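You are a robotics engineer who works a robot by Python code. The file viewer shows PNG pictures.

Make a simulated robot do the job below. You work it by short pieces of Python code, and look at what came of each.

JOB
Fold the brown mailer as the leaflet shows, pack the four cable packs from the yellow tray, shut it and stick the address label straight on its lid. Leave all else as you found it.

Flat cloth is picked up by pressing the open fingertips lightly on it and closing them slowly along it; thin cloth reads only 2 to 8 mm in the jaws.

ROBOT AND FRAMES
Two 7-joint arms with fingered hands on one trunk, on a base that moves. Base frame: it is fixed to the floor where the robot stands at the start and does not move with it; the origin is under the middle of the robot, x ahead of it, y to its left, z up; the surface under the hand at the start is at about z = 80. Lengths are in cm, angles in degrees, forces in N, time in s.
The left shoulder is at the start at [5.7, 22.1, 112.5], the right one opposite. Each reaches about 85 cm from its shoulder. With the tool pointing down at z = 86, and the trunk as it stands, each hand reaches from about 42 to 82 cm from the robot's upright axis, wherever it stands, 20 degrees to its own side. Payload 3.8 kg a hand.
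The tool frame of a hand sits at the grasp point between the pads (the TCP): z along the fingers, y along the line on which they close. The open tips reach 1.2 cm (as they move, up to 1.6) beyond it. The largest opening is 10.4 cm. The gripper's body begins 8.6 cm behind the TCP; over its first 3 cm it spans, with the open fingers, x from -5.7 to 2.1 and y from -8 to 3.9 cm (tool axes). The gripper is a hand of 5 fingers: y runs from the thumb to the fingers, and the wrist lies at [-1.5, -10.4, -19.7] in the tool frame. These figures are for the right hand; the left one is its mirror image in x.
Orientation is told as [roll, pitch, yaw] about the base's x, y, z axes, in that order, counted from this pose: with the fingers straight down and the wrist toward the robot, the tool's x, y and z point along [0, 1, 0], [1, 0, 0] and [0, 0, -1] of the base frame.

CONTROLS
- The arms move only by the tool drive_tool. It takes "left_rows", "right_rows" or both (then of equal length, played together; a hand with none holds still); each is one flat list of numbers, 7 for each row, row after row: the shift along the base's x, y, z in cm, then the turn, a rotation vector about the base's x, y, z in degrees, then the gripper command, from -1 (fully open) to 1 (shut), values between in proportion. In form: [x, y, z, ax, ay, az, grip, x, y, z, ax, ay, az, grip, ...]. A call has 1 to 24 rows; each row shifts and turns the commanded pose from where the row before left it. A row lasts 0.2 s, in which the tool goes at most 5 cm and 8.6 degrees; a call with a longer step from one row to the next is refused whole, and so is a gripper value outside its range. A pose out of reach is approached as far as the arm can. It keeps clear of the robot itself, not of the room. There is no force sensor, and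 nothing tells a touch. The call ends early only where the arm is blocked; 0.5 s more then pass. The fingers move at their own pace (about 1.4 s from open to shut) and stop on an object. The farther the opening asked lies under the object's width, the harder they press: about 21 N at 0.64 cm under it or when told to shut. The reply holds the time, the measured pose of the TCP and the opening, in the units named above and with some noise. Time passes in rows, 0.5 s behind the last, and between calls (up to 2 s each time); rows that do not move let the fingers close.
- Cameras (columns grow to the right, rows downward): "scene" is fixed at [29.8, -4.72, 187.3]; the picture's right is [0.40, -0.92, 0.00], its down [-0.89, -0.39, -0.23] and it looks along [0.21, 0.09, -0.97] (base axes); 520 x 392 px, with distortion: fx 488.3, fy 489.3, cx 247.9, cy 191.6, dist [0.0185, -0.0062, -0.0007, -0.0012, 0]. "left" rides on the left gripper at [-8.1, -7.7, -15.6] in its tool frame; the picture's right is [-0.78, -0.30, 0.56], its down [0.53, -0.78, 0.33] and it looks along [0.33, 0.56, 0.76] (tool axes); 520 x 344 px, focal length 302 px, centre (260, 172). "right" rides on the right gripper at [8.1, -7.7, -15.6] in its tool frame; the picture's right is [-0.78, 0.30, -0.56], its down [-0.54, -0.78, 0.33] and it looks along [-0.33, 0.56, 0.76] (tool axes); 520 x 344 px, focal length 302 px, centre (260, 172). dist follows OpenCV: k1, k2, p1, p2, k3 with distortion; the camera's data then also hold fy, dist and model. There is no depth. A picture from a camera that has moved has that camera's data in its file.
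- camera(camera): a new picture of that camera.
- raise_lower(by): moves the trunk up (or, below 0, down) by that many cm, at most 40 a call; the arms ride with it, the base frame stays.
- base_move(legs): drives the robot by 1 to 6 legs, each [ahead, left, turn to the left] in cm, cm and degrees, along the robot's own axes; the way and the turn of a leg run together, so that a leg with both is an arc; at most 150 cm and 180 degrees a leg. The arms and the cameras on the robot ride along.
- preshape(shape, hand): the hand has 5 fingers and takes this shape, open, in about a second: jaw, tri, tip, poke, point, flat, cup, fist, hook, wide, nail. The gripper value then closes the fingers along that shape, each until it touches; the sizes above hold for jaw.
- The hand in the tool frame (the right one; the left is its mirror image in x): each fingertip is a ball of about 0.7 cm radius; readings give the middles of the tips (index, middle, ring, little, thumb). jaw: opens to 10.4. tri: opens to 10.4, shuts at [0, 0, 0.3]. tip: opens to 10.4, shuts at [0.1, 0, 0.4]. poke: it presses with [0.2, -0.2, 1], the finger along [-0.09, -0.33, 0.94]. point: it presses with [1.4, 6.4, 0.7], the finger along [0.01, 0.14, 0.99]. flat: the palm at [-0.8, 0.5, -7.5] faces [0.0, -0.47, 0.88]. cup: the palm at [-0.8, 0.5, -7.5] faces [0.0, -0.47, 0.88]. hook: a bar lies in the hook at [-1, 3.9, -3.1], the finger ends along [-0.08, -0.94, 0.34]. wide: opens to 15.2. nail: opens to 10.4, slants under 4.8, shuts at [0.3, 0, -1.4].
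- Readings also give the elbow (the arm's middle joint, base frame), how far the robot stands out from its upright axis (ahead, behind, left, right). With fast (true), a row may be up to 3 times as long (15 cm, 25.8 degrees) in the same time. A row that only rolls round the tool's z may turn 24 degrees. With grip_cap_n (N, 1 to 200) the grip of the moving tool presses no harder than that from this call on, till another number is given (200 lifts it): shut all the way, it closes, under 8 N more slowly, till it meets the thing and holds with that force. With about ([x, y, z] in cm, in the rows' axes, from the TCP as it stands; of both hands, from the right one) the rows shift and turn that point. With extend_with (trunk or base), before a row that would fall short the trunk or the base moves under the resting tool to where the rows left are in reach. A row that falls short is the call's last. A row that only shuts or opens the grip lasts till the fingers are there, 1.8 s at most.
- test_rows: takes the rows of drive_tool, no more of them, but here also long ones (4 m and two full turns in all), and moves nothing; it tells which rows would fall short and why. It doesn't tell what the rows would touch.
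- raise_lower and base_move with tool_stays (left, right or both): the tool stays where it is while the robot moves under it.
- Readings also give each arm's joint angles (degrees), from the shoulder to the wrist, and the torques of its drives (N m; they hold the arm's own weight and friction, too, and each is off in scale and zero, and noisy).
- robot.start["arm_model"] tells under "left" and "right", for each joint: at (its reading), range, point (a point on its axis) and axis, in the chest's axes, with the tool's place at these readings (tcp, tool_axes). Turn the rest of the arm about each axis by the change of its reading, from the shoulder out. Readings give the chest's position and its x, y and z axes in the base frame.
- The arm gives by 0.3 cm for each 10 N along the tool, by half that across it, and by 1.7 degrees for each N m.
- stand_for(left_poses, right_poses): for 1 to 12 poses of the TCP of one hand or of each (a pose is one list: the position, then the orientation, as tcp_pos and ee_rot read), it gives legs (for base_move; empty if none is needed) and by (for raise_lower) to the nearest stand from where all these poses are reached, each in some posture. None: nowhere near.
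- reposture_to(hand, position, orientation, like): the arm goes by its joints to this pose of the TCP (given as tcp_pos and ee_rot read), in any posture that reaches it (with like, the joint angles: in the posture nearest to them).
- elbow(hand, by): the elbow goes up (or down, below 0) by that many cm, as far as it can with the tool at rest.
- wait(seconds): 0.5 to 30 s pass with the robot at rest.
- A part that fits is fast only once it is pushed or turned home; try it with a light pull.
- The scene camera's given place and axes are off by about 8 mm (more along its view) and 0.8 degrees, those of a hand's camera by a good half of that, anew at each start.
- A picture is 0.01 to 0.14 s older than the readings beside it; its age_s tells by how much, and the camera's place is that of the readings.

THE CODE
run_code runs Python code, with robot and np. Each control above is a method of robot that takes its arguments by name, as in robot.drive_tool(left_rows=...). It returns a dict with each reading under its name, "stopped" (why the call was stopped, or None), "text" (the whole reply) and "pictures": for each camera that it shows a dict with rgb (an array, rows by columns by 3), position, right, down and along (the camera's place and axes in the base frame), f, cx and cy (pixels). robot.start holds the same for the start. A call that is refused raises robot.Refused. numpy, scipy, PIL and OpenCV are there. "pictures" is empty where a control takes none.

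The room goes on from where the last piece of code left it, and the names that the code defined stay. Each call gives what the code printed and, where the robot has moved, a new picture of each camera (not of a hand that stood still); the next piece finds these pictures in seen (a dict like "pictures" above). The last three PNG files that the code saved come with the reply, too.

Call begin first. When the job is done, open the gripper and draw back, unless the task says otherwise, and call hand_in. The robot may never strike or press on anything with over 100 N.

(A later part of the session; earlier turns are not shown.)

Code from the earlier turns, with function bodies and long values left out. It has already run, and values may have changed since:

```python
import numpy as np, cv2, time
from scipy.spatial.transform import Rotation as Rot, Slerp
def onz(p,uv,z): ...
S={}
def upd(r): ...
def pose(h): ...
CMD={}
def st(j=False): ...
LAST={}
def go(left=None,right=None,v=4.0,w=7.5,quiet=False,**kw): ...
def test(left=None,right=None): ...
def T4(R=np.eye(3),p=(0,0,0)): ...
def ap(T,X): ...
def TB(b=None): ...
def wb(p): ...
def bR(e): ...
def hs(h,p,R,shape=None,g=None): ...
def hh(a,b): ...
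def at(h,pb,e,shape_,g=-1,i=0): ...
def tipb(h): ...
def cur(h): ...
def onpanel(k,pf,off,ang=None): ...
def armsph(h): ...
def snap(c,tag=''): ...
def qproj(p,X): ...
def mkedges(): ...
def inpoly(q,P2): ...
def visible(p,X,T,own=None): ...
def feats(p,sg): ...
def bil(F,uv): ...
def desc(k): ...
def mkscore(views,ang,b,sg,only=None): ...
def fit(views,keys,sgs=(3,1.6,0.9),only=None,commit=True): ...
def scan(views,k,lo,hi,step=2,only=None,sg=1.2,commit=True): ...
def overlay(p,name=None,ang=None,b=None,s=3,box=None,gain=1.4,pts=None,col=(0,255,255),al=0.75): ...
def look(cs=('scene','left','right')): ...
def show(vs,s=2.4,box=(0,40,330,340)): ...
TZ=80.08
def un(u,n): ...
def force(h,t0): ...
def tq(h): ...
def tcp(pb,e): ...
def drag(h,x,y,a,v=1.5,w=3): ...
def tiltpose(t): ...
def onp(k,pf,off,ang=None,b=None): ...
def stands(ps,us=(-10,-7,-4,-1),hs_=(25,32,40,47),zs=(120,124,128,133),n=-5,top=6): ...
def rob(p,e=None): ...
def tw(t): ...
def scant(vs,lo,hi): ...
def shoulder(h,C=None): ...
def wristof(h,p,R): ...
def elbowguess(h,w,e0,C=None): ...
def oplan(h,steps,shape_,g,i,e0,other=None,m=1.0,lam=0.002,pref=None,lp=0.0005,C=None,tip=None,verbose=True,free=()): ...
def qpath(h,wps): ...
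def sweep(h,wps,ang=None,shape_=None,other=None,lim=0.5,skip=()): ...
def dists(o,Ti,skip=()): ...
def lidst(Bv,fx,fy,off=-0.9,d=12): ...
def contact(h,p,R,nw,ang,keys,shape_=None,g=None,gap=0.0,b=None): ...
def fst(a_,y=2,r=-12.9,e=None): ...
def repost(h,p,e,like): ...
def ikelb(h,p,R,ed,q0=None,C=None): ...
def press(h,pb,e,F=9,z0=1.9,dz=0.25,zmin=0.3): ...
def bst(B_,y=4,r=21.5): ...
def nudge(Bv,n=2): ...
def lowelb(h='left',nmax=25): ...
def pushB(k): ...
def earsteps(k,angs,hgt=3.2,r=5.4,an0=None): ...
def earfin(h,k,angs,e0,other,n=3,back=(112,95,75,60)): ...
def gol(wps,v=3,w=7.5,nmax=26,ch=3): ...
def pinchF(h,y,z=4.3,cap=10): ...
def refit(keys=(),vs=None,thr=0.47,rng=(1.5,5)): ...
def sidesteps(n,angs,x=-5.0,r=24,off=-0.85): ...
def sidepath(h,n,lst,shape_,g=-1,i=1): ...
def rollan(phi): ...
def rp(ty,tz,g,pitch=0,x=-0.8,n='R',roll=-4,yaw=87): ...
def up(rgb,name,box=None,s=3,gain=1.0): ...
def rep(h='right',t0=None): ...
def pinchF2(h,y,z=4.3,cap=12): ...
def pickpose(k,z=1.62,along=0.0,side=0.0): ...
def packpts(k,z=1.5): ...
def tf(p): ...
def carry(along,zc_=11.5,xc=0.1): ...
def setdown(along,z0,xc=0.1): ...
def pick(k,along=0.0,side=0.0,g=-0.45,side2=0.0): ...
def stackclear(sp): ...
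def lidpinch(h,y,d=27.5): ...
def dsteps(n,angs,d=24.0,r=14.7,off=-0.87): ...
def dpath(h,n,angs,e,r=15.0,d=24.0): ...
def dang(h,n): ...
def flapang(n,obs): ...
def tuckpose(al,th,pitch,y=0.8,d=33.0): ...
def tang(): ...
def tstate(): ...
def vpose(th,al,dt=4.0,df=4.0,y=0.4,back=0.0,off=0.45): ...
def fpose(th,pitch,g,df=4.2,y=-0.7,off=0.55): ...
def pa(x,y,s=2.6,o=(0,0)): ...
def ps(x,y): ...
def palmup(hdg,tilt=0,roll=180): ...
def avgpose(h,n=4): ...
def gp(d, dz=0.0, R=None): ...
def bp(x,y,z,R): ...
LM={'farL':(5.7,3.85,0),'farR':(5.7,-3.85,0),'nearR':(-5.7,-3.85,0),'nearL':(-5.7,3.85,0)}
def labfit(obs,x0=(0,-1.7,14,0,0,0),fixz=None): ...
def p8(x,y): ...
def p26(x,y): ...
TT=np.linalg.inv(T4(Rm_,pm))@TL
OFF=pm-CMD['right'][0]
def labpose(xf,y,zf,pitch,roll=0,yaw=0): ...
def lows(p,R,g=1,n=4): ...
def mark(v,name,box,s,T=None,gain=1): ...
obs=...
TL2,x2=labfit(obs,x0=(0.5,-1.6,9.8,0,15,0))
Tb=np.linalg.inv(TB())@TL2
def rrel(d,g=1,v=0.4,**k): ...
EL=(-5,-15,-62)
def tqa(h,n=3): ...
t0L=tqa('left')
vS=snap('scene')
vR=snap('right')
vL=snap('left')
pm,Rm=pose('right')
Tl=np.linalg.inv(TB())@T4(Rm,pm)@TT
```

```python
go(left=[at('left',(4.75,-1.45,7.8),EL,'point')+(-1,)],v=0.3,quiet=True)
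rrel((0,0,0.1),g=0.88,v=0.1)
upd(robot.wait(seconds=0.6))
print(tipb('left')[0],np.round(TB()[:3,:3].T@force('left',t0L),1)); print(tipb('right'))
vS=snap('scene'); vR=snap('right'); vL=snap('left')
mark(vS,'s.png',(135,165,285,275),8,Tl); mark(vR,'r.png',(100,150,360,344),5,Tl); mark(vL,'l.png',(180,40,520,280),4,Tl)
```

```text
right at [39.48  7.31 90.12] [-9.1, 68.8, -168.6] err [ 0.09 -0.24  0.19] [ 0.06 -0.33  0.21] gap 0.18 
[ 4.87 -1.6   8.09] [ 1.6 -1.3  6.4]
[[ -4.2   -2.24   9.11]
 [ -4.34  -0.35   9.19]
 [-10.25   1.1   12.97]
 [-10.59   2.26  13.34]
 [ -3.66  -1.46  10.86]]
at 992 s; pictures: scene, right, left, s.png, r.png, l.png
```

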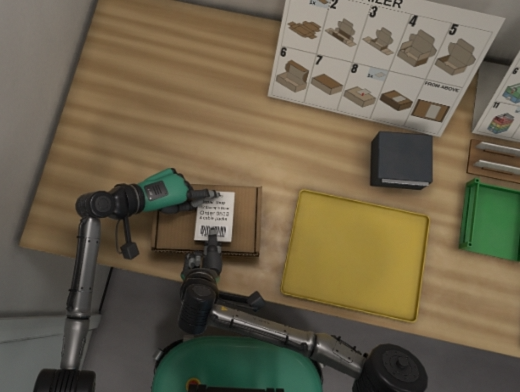

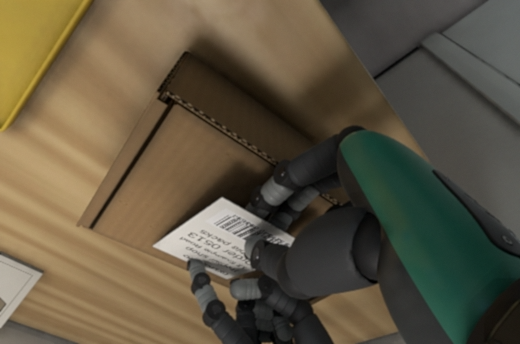

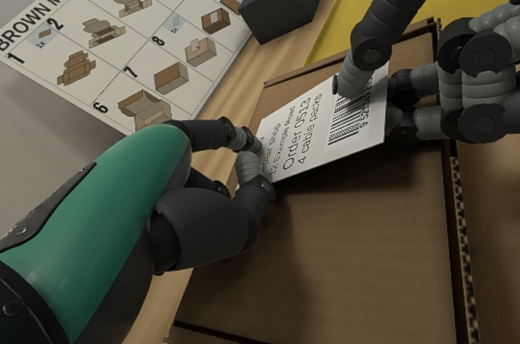

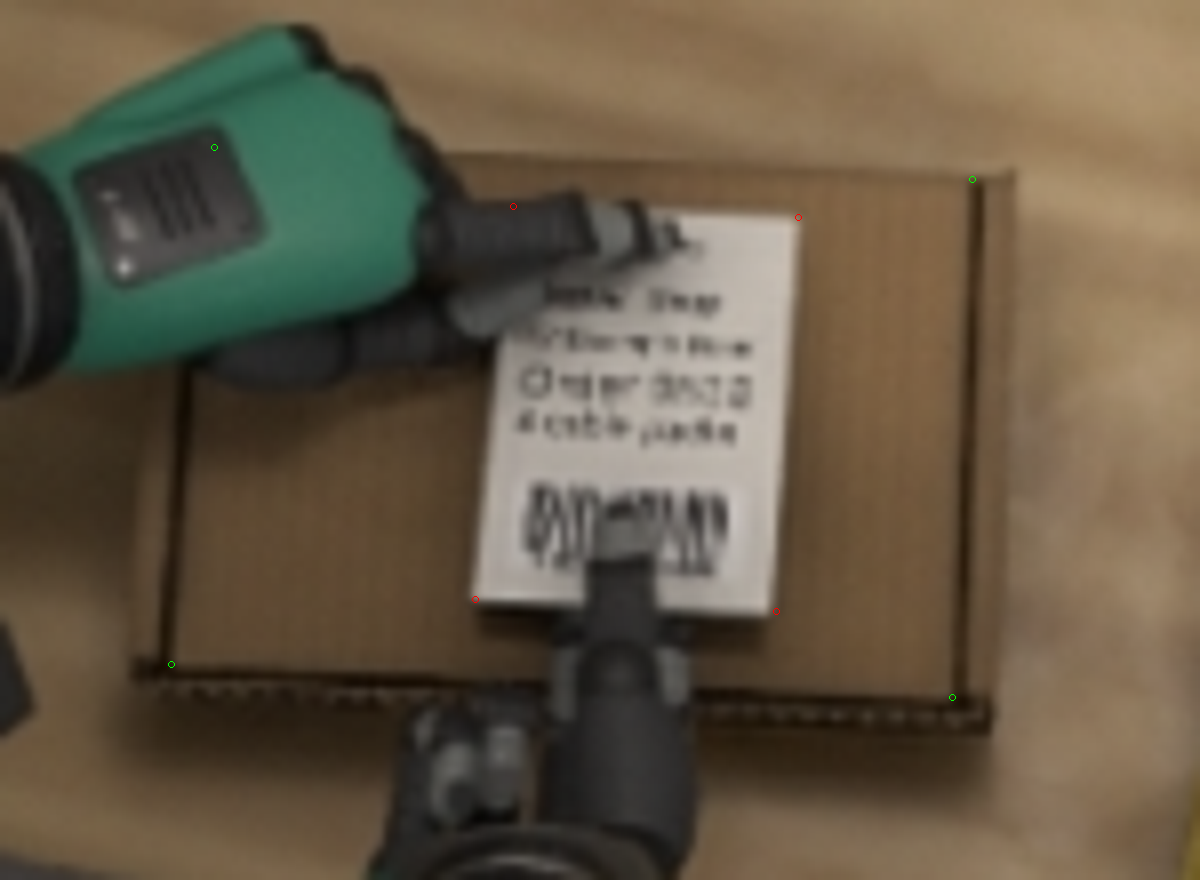

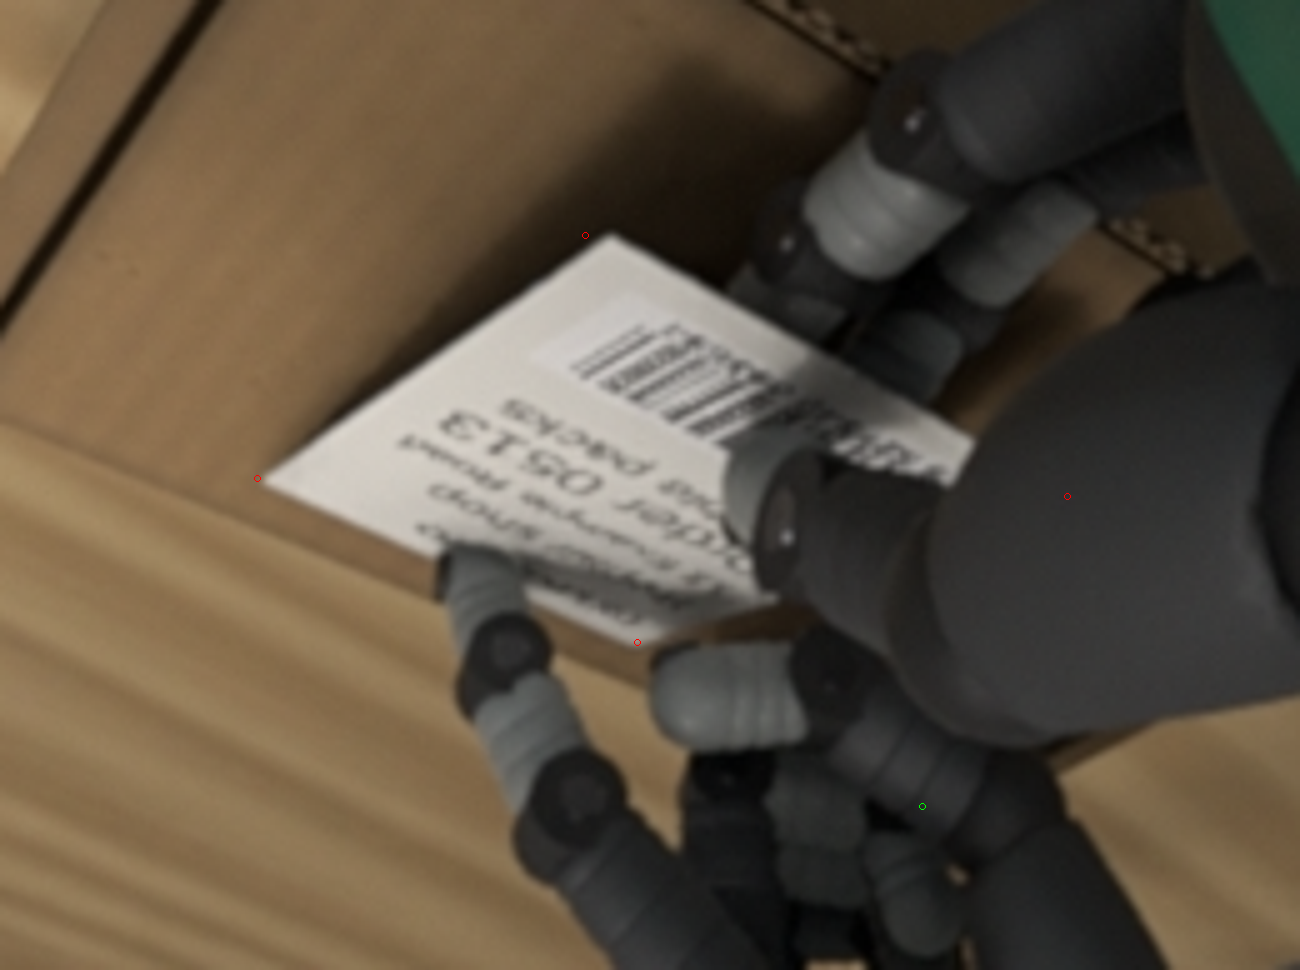

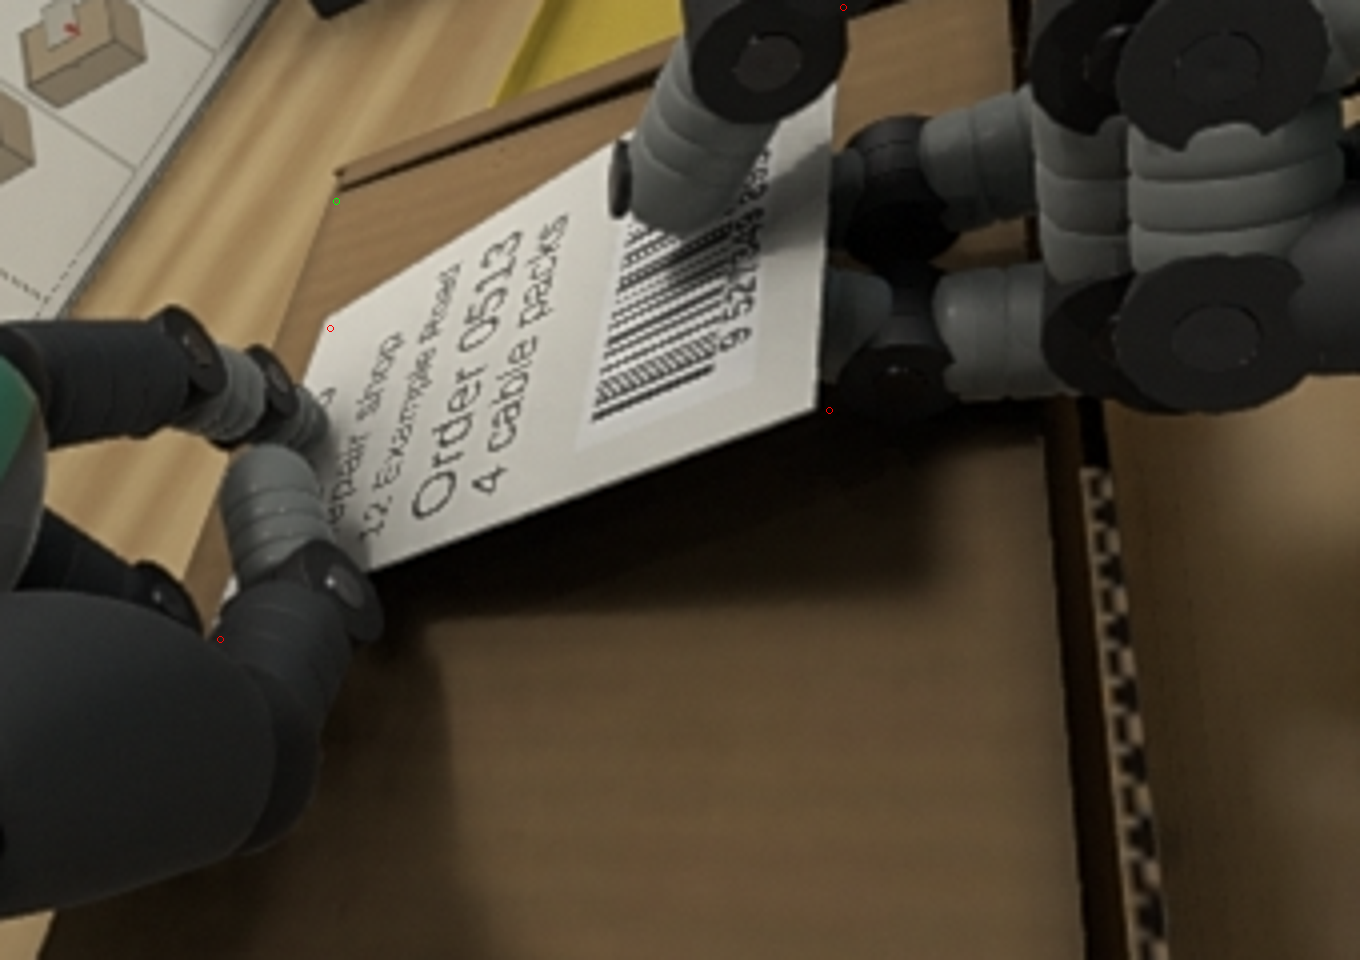

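```python
rrel((-1.0,0,0),g=0.86,v=0.2)
print(tipb('left')[0],np.round(TB()[:3,:3].T@force('left',t0L),1)); print(tipb('right')[[0,1,4]])
vS=snap('scene'); vR=snap('right'); vL=snap('left')
mark(vS,'s.png',(135,165,285,275),8,Tl); mark(vL,'l.png',(180,40,520,280),4,Tl)
```

```text
right at [38.6   6.84 89.94] [-9.5, 68.7, -169.1] err [ 0.15 -0.35  0.01] [ 0.18 -0.21  0.08] gap 0.51 
[ 4.87 -1.63  8.09] [ 2.1 -2.2  5.7]
[[-5.32 -2.46  8.76]
 [-5.36 -0.56  8.91]
 [-4.67 -1.64 10.65]]
at 993 s; pictures: scene, right, s.png, l.png
```

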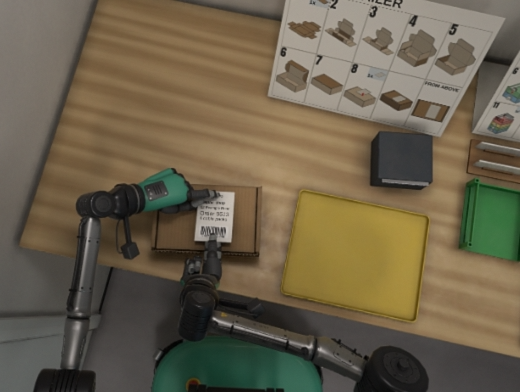

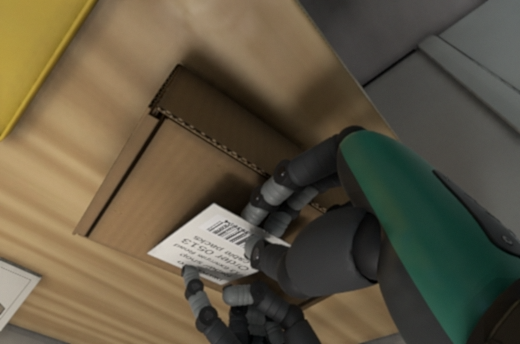

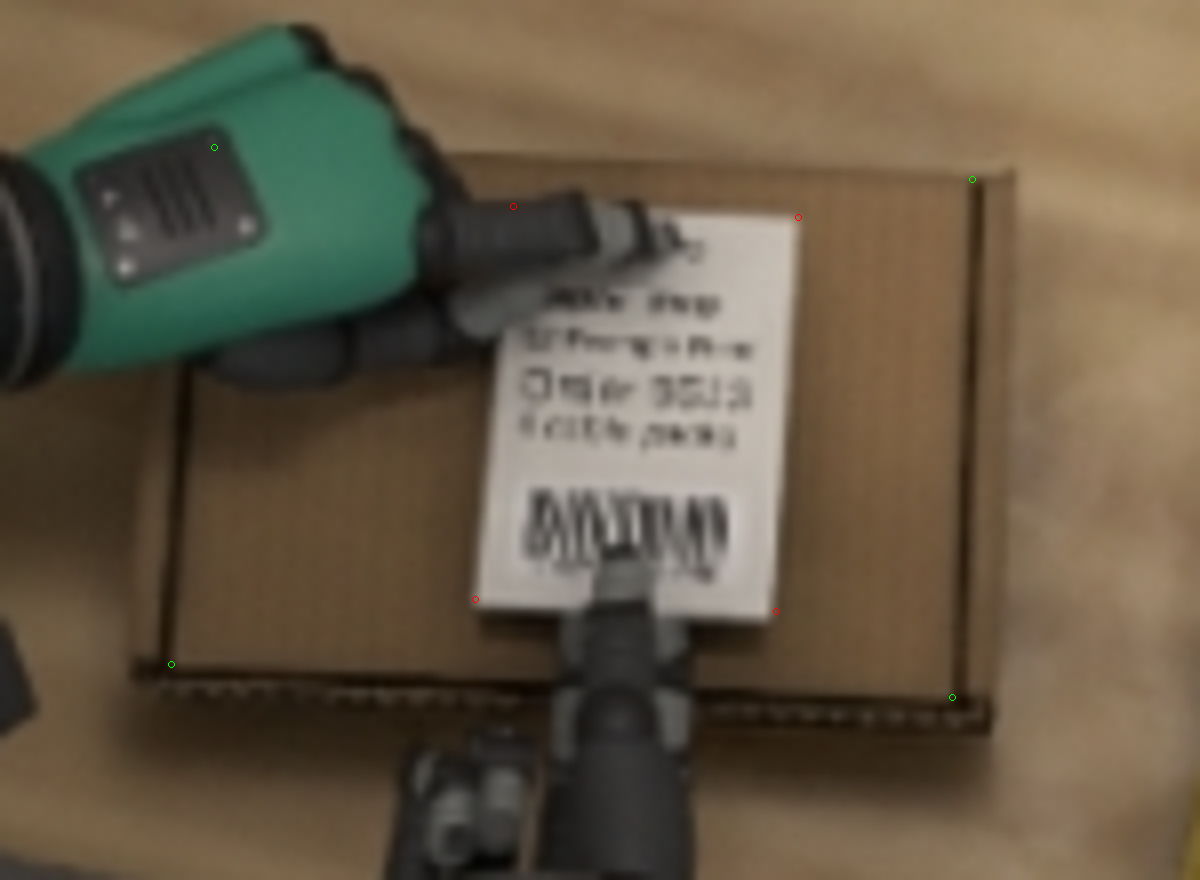

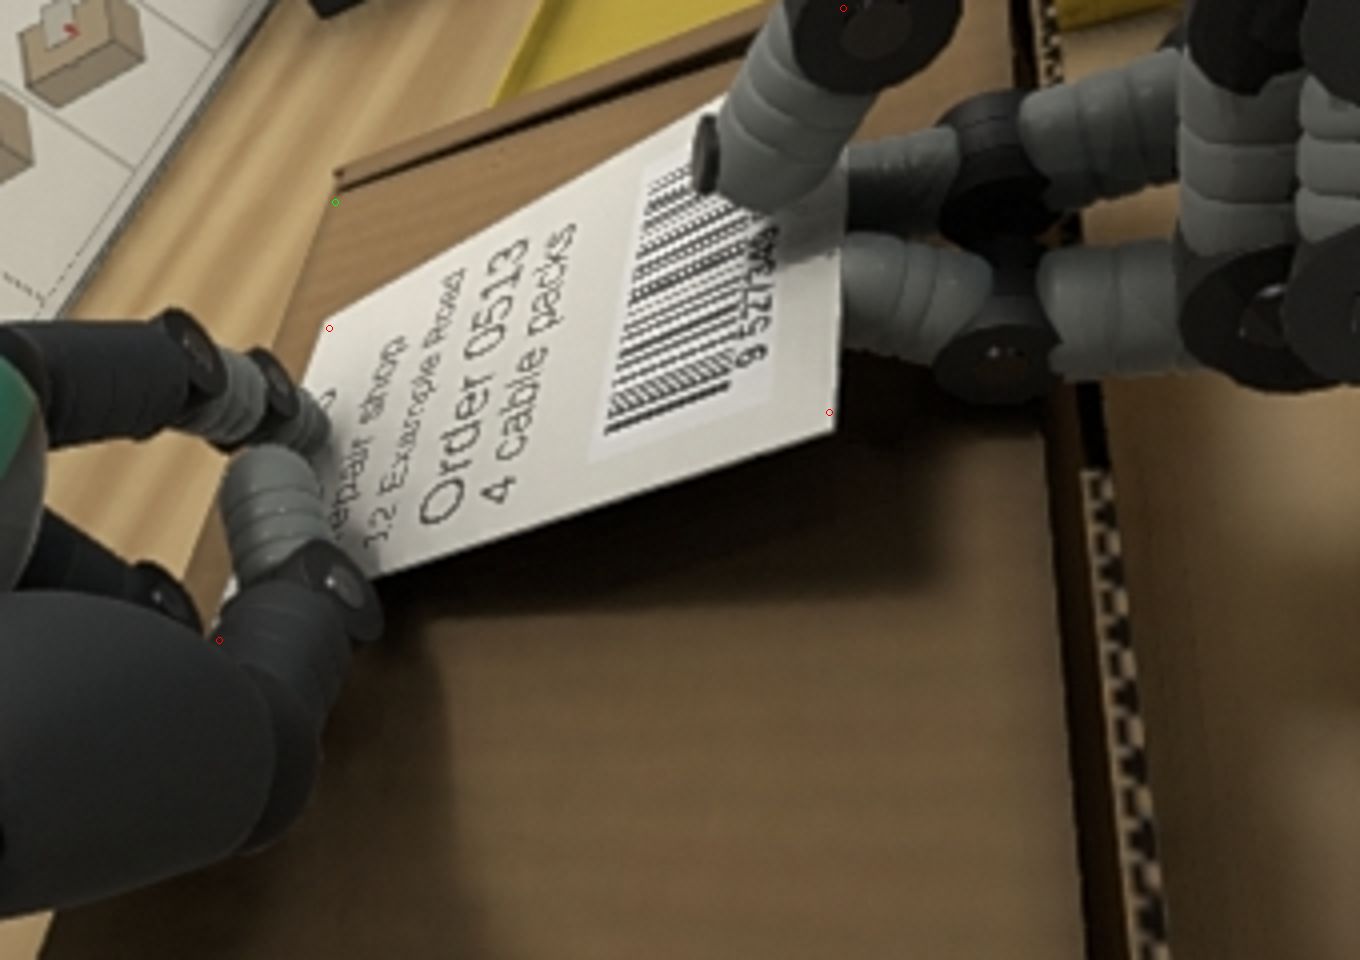

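```python
rrel((-1.8,0,0),g=0.86,v=0.15)
print(tipb('left')[0],np.round(TB()[:3,:3].T@force('left',t0L),1)); print(tipb('right')[[0,1,4]])
vS=snap('scene'); vR=snap('right'); vL=snap('left')
TG=T4(Rot.from_euler('xyz',[0,-0.8,0],degrees=True).as_matrix(),(0.06,-1.45,7.08))
mark(vS,'s.png',(135,165,285,275),8,TG); mark(vR,'r.png',(60,120,360,344),4.4,TG); mark(vL,'l.png',(180,40,520,280),4,TG)
```

```text
right at [36.79  6.27 90.14] [-9.4, 68.7, -169.0] err [ 0.02 -0.28  0.21] [ 0.15 -0.21  0.08] gap 0.88 
[ 4.53 -1.48  7.99] [ 0.8 -1.   4.8]
[[-7.26 -2.27  8.88]
 [-7.26 -0.52  8.94]
 [-6.61 -1.48 11.04]]
at 996 s; pictures: scene, right, left, s.png, r.png, l.png
```

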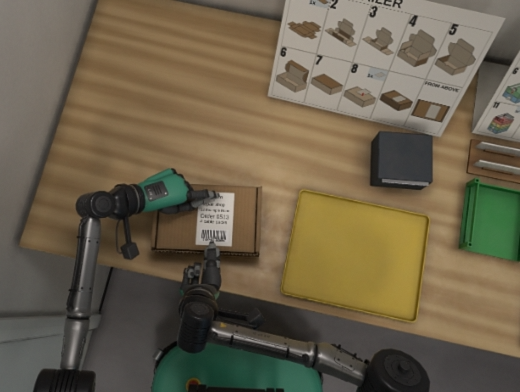

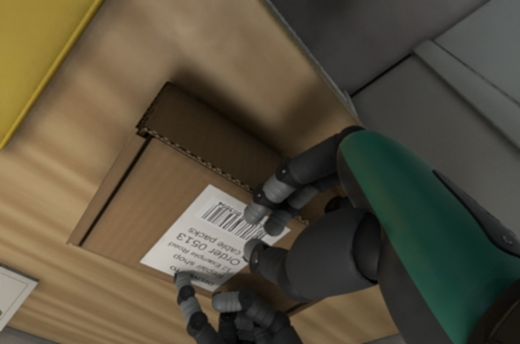

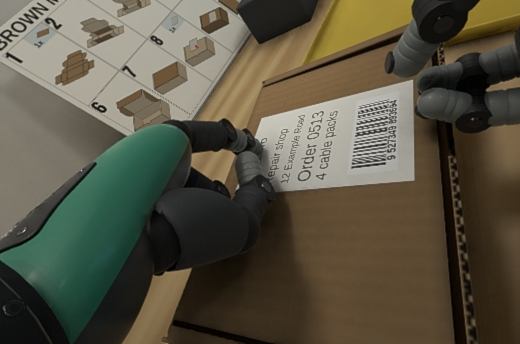

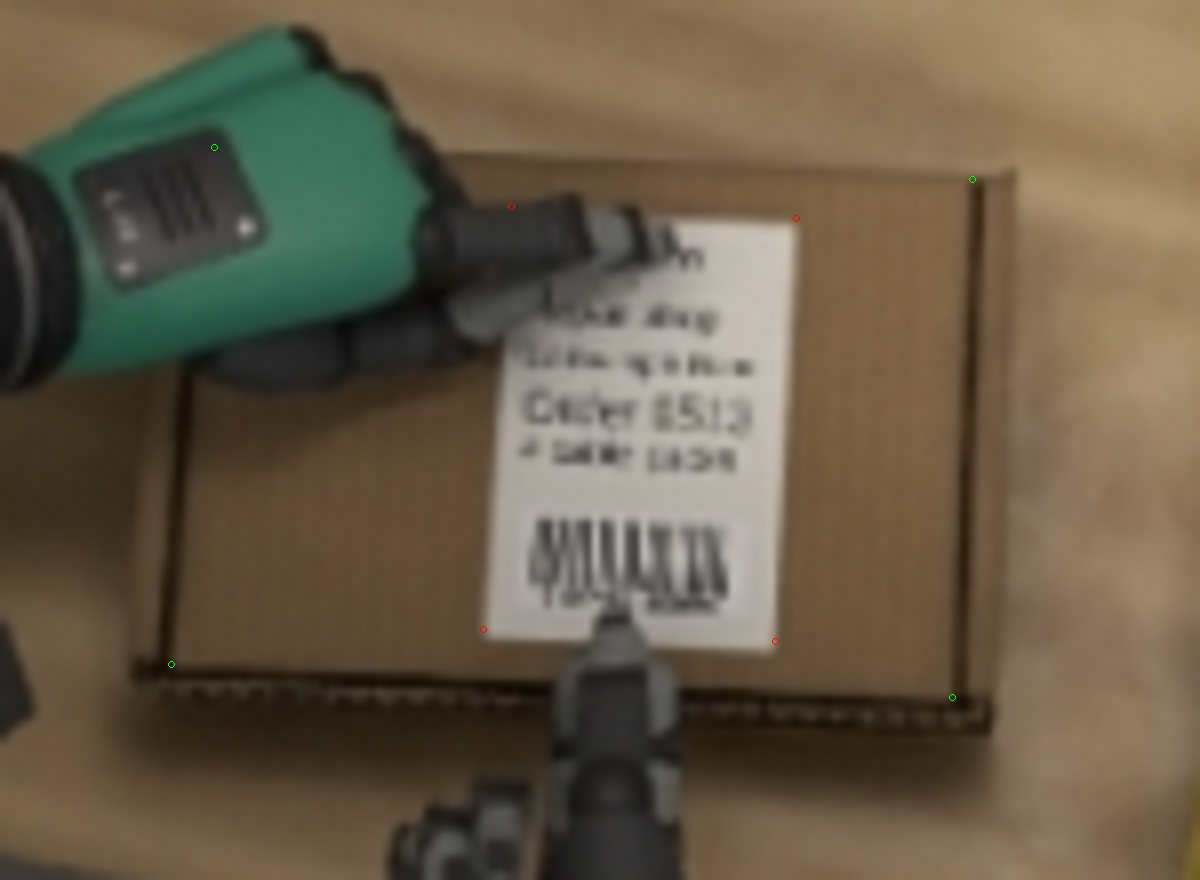

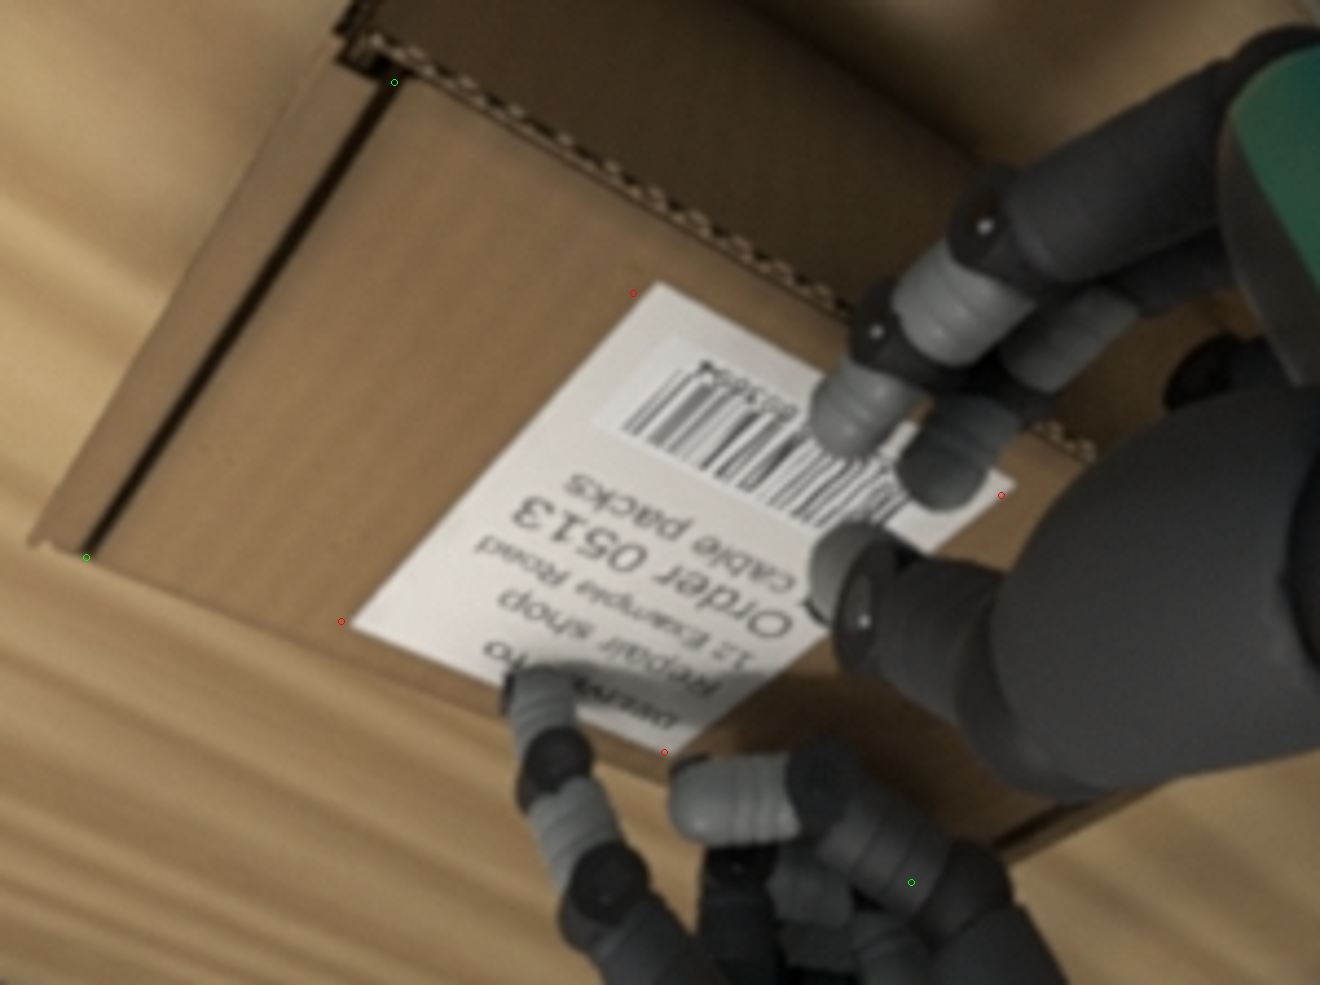

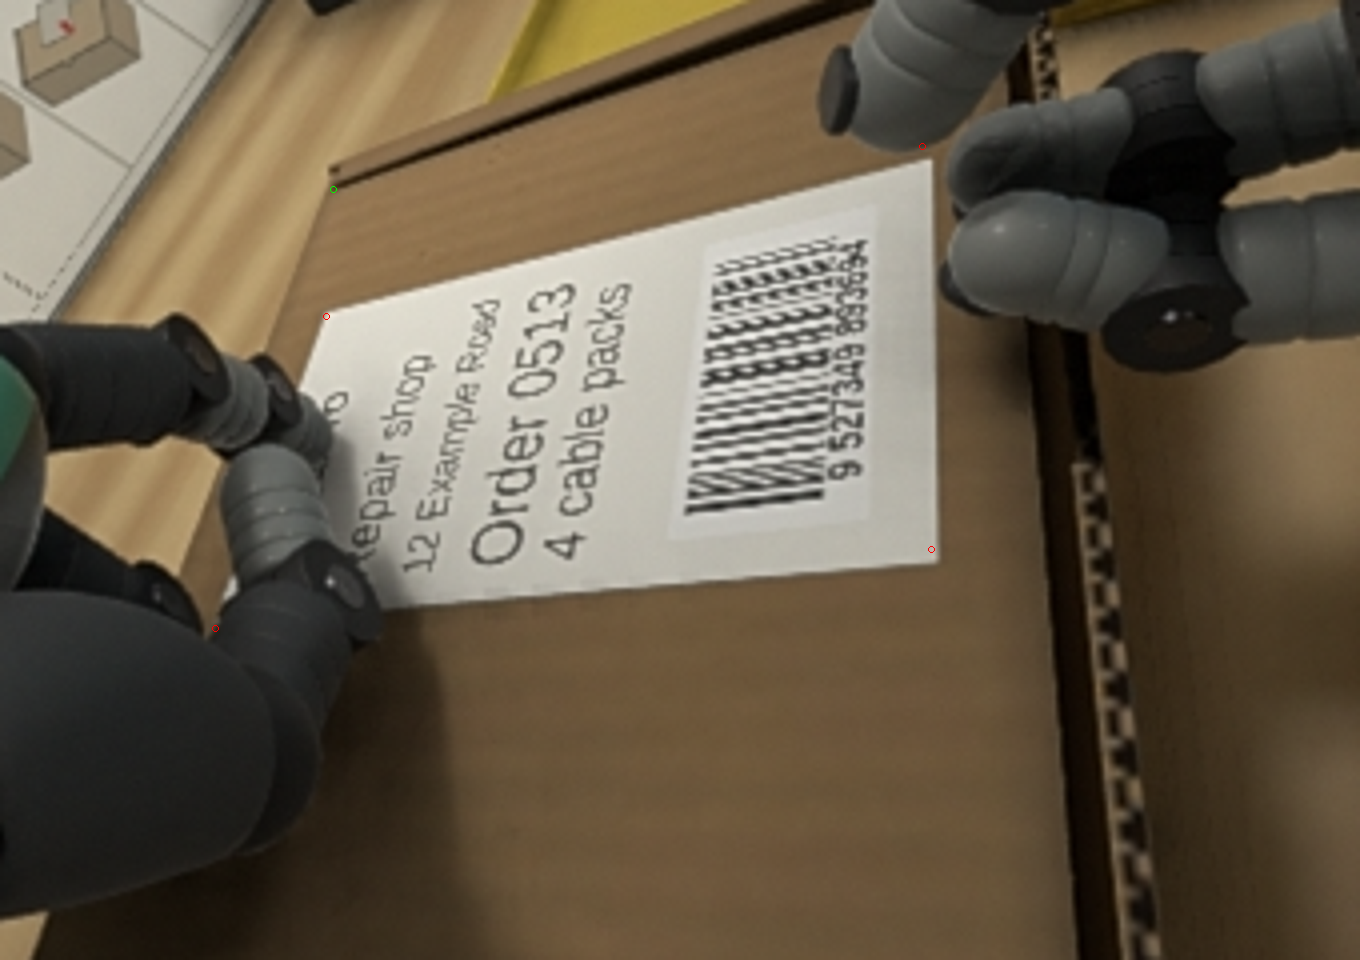

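```python
p,R=CMD['right'][0],CMD['right'][1]; B=TB()[:3,:3]
W=[(p+B@np.array([-0.8,0,2.5]),R,0.86),(p+B@np.array([0,-6,10]),R,0.5),(p+B@np.array([2,-22,14]),R,0)]
r=test(right=W)
if 'every row is in reach' in r['text']:
    go(right=W[:1],v=1); go(right=W[1:],v=3)
st(1)
```

```text
every row is in reach
right fingertips at the last pose, as now bent (base frame): [[46.7, -14.3, 102.8], [46.1, -12.6, 102.9], [41.0, -13.0, 106.9], [40.1, -12.1, 107.3], [47.0, -13.4, 105.0]]
right at [36.23  6.14 92.71] [-9.4, 68.7, -168.9] err [ 0.21 -0.13  0.28] [ 0.15 -0.21  0.18] gap 0.88 
right at [ 46.43 -13.61 103.93] [-9.4, 68.7, -168.9] err [-0.03 -0.31 -0.  ] [ 0.15 -0.21  0.18] gap 5.13 
left [44.29, 15.38, 86.13] [-5.1, -15.6, -41.2] gap 0.0 point elb [4.02, 17.17, 103.68]
   q [26.4, 11.3, -7.0, 68.7, 62.2, -71.4, -65.4] tq [10.29, 1.55, 1.19, 4.86, 0.01, 0.3, -0.27]
right [46.43, -13.61, 103.93] [-9.4, 68.7, -168.9] gap 5.13 tri elb [28.11, -50.32, 115.46]
   q [44.4, 53.9, -56.1, 131.2, 38.0, -85.5, -113.8] tq [11.5, 1.97, 6.82, 3.96, -0.39, 0.12, 0.19]
t 999.8 stopped None base [-2.3, -14.28, 20.0] chest [-4.36, -15.05, 128.55]
at 1000 s; pictures: scene, right, left
```

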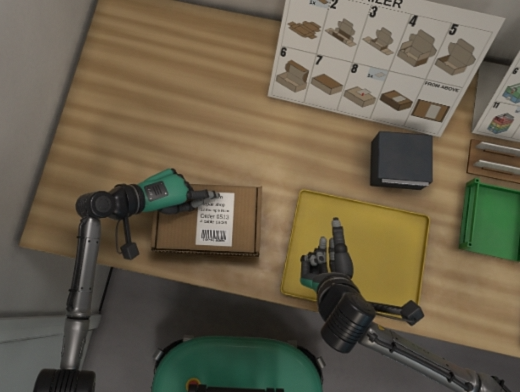

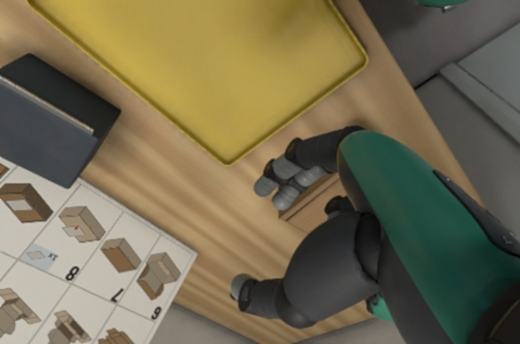

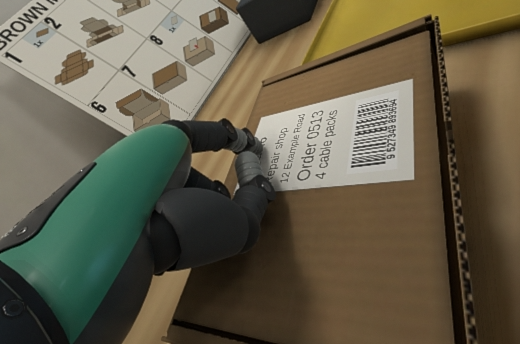

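```python
def pressat(x,y,Fm=7,zmin=7.1,hold=1.0):
    gol([at('left',(x,y,9.3),EL,'point')+(-1,)],v=2)
    go(left=[at('left',(x,y,8.4),EL,'point')+(-1,)],v=0.6,quiet=True)
    t0=tqa('left',2); z=8.0; log=[]
    while z>=zmin:
        go(left=[at('left',(x,y,z),EL,'point')+(-1,)],v=0.25,quiet=True)
        F=TB()[:3,:3].T@force('left',t0); log.append((round(z,2),round(tipb('left')[0][2],2),round(F[2],1)))
        if F[2]>Fm: break
        z-=0.2
    upd(robot.wait(seconds=hold)); F=TB()[:3,:3].T@force('left',t0)
    print((x,y),[tuple(map(float,l)) for l in log],'held',np.round(F,1),tipb('left')[0])
    v=snap('left')
    go(left=[at('left',(x,y,9.3),EL,'point')+(-1,)],v=0.8,quiet=True)
    return v
go(left=[at('left',(4.75,-1.45,9.3),EL,'point')+(-1,)],v=0.5)
v=pressat(-0.1,-1.45)
up(v,'l.png',(0,0,520,344),2.6)
vS=snap('scene'); mark(vS,'s.png',(135,165,285,275),8,TG)
```

```text
left at [44.21 15.42 87.59] [-5.0, -14.9, -41.2] err [-0.08 -0.09 -0.03] [ 0.07  0.08 -0.03] gap 9.61 elbn 16.4
left at [-2.06  4.63  7.4 ] err [-0.33 -0.01 -0.14] elbn 16.7 max 16.7
(-0.1, -1.45) [(8.0, 7.76, 0.4), (7.8, 7.65, 1.2), (7.6, 7.48, 2.1), (7.4, 7.66, 4.6), (7.2, 7.6, 5.3)] held [ 0.2 -0.9  6.2] [-0.2  -1.64  7.47]
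at 1009 s; pictures: scene, left, l.png, s.png
```

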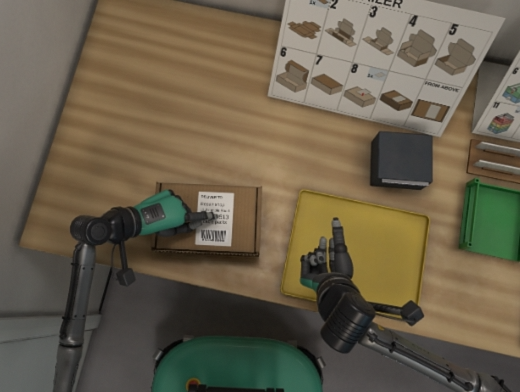

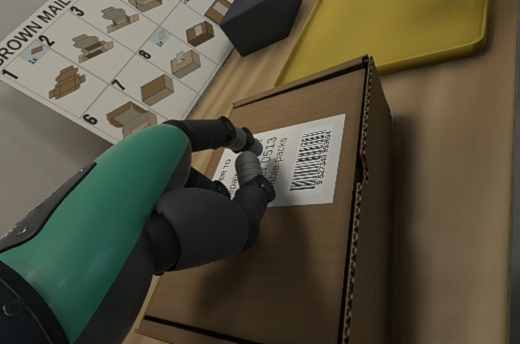

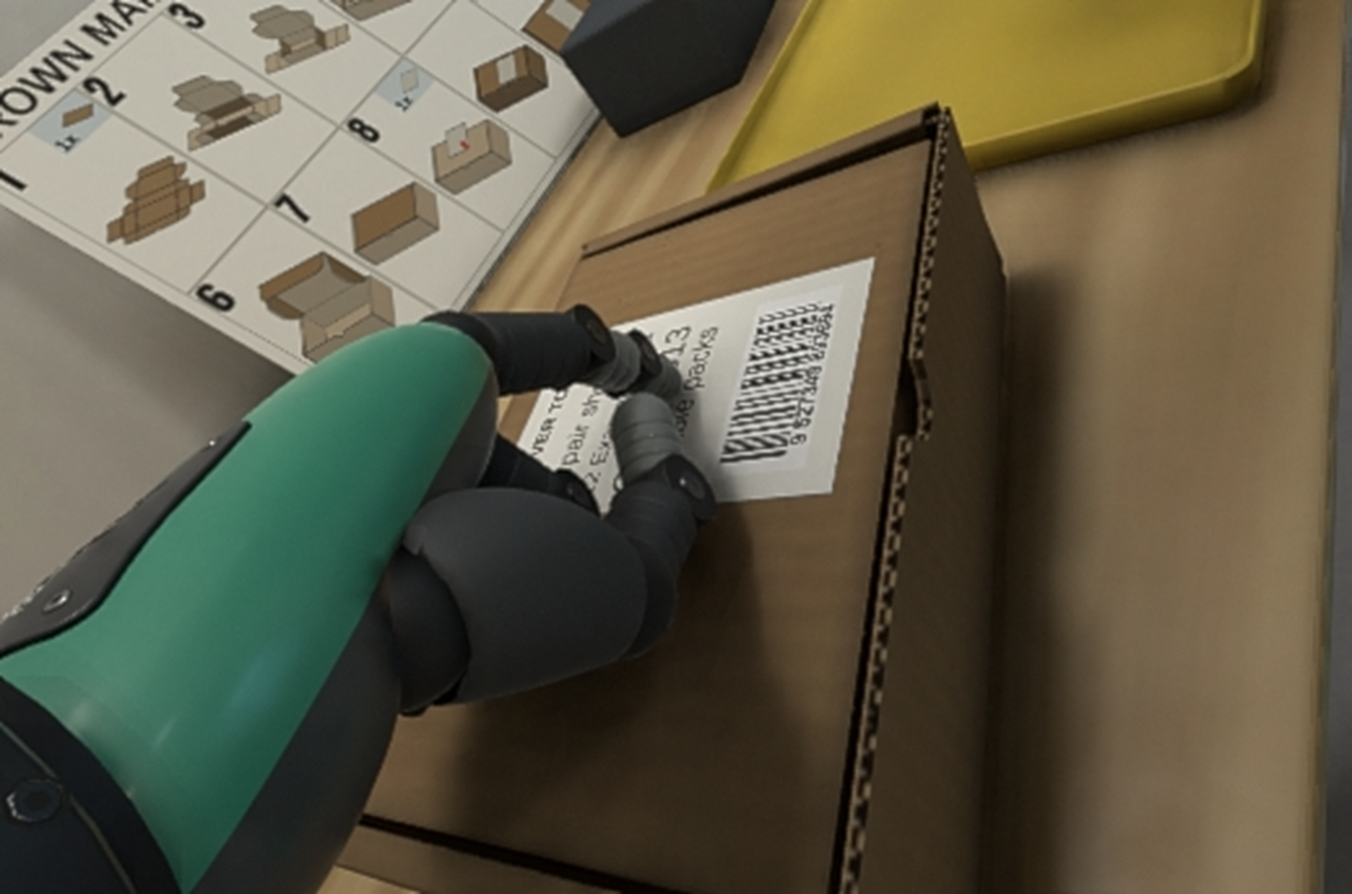

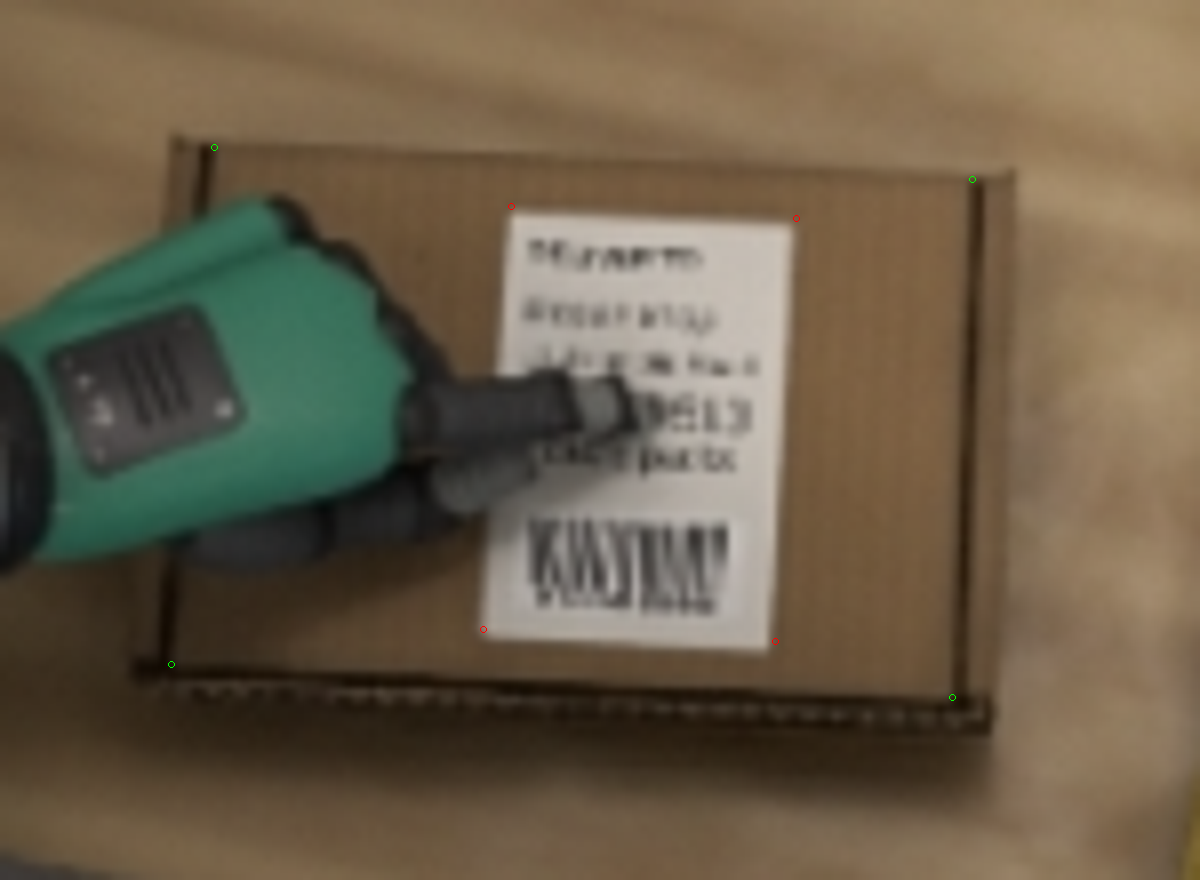

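```python
for x,y,zm in [(4.4,1.3,7.35),(4.4,-4.1,7.35),(2.3,-1.45,7.15),(-0.1,-4.1,7.1),(-4.6,-4.1,6.9),(-4.6,-1.45,6.9),(-4.6,1.3,6.9),(-0.1,1.3,7.1)]:
    v=pressat(x,y,Fm=6.5,zmin=zm,hold=0.8)
    if not LAST['ok']: print('stop'); break
vS=snap('scene'); mark(vS,'s.png',(135,165,285,275),8,TG)
```

```text
left at [2.86 7.05 7.63] err [ 0.17 -0.17  0.09] elbn 17.6 max 17.6
(4.4, 1.3) [(8.0, 7.95, 0.7), (7.8, 7.86, 1.3), (7.6, 7.7, 3.2), (7.4, 7.6, 5.5)] held [-1.1 -0.7  5.3] [4.32 1.23 7.69]
left at [2.72 1.84 7.4 ] err [-0.02 -0.05 -0.14] elbn 16.3 max 16.3
(4.4, -4.1) [(8.0, 7.97, -0.0), (7.8, 7.93, 1.7), (7.6, 7.74, 2.5), (7.4, 7.76, 5.1)] held [0.6 0.  4.6] [ 4.36 -4.31  7.82]
left at [0.59 4.63 7.59] err [-0.1   0.07  0.05] elbn 17.9 max 17.9
(2.3, -1.45) [(8.0, 7.88, -0.1), (7.8, 7.91, 1.6), (7.6, 7.88, 2.1), (7.4, 7.78, 5.2), (7.2, 7.65, 7.2)] held [-0.4  0.3  8.3] [ 2.21 -1.53  7.65]
left at [-1.84  1.81  7.42] err [-0.06 -0.1  -0.12] elbn 16.8 max 16.8
(-0.1, -4.1) [(8.0, 7.91, 0.7), (7.8, 7.84, 1.0), (7.6, 7.55, 2.3), (7.4, 7.73, 4.6), (7.2, 7.63, 6.6)] held [-0.1 -0.4  6.6] [-0.23 -4.13  7.62]
left at [-6.32  1.9   7.6 ] err [-0.07 -0.01  0.06] elbn 17.8 max 17.8
(-4.6, -4.1) [(8.0, 7.8, 0.4), (7.8, 7.7, -0.2), (7.6, 7.51, 1.3), (7.4, 7.43, 1.1), (7.2, 7.43, 4.0), (7.0, 7.56, 6.3)] held [-0.4 -0.8  5.7] [-4.61 -4.24  7.38]
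left at [-6.2   4.53  7.57] err [0.04 0.02 0.03] elbn 19.3 max 19.3
(-4.6, -1.45) [(8.0, 8.03, -0.6), (7.8, 7.83, 0.4), (7.6, 7.57, 0.8), (7.4, 7.48, 2.3), (7.2, 7.53, 3.8), (7.0, 7.5, 6.9)] held [-0.4 -0.   7. ] [-4.66 -1.65  7.54]
left at [-6.53  7.25  7.69] err [-0.25 -0.12  0.15] elbn 20.2 max 20.2
(-4.6, 1.3) [(8.0, 8.03, -0.1), (7.8, 7.95, 0.5), (7.6, 7.57, 0.6), (7.4, 7.42, 1.5), (7.2, 7.3, 4.3), (7.0, 7.3, 7.0)] held [-1.1 -0.3  6.7] [-4.65  1.02  7.37]
left at [-1.61  7.34  7.6 ] err [0.1  0.11 0.06] elbn 19.6 max 19.6
(-0.1, 1.3) [(8.0, 7.98, 0.7), (7.8, 7.88, 0.8), (7.6, 7.75, 1.5), (7.4, 7.54, 3.4), (7.2, 7.61, 6.0)] held [-0.8  1.4  6.3] [-0.06  1.26  7.7 ]
at 1070 s; pictures: scene, left, s.png
```

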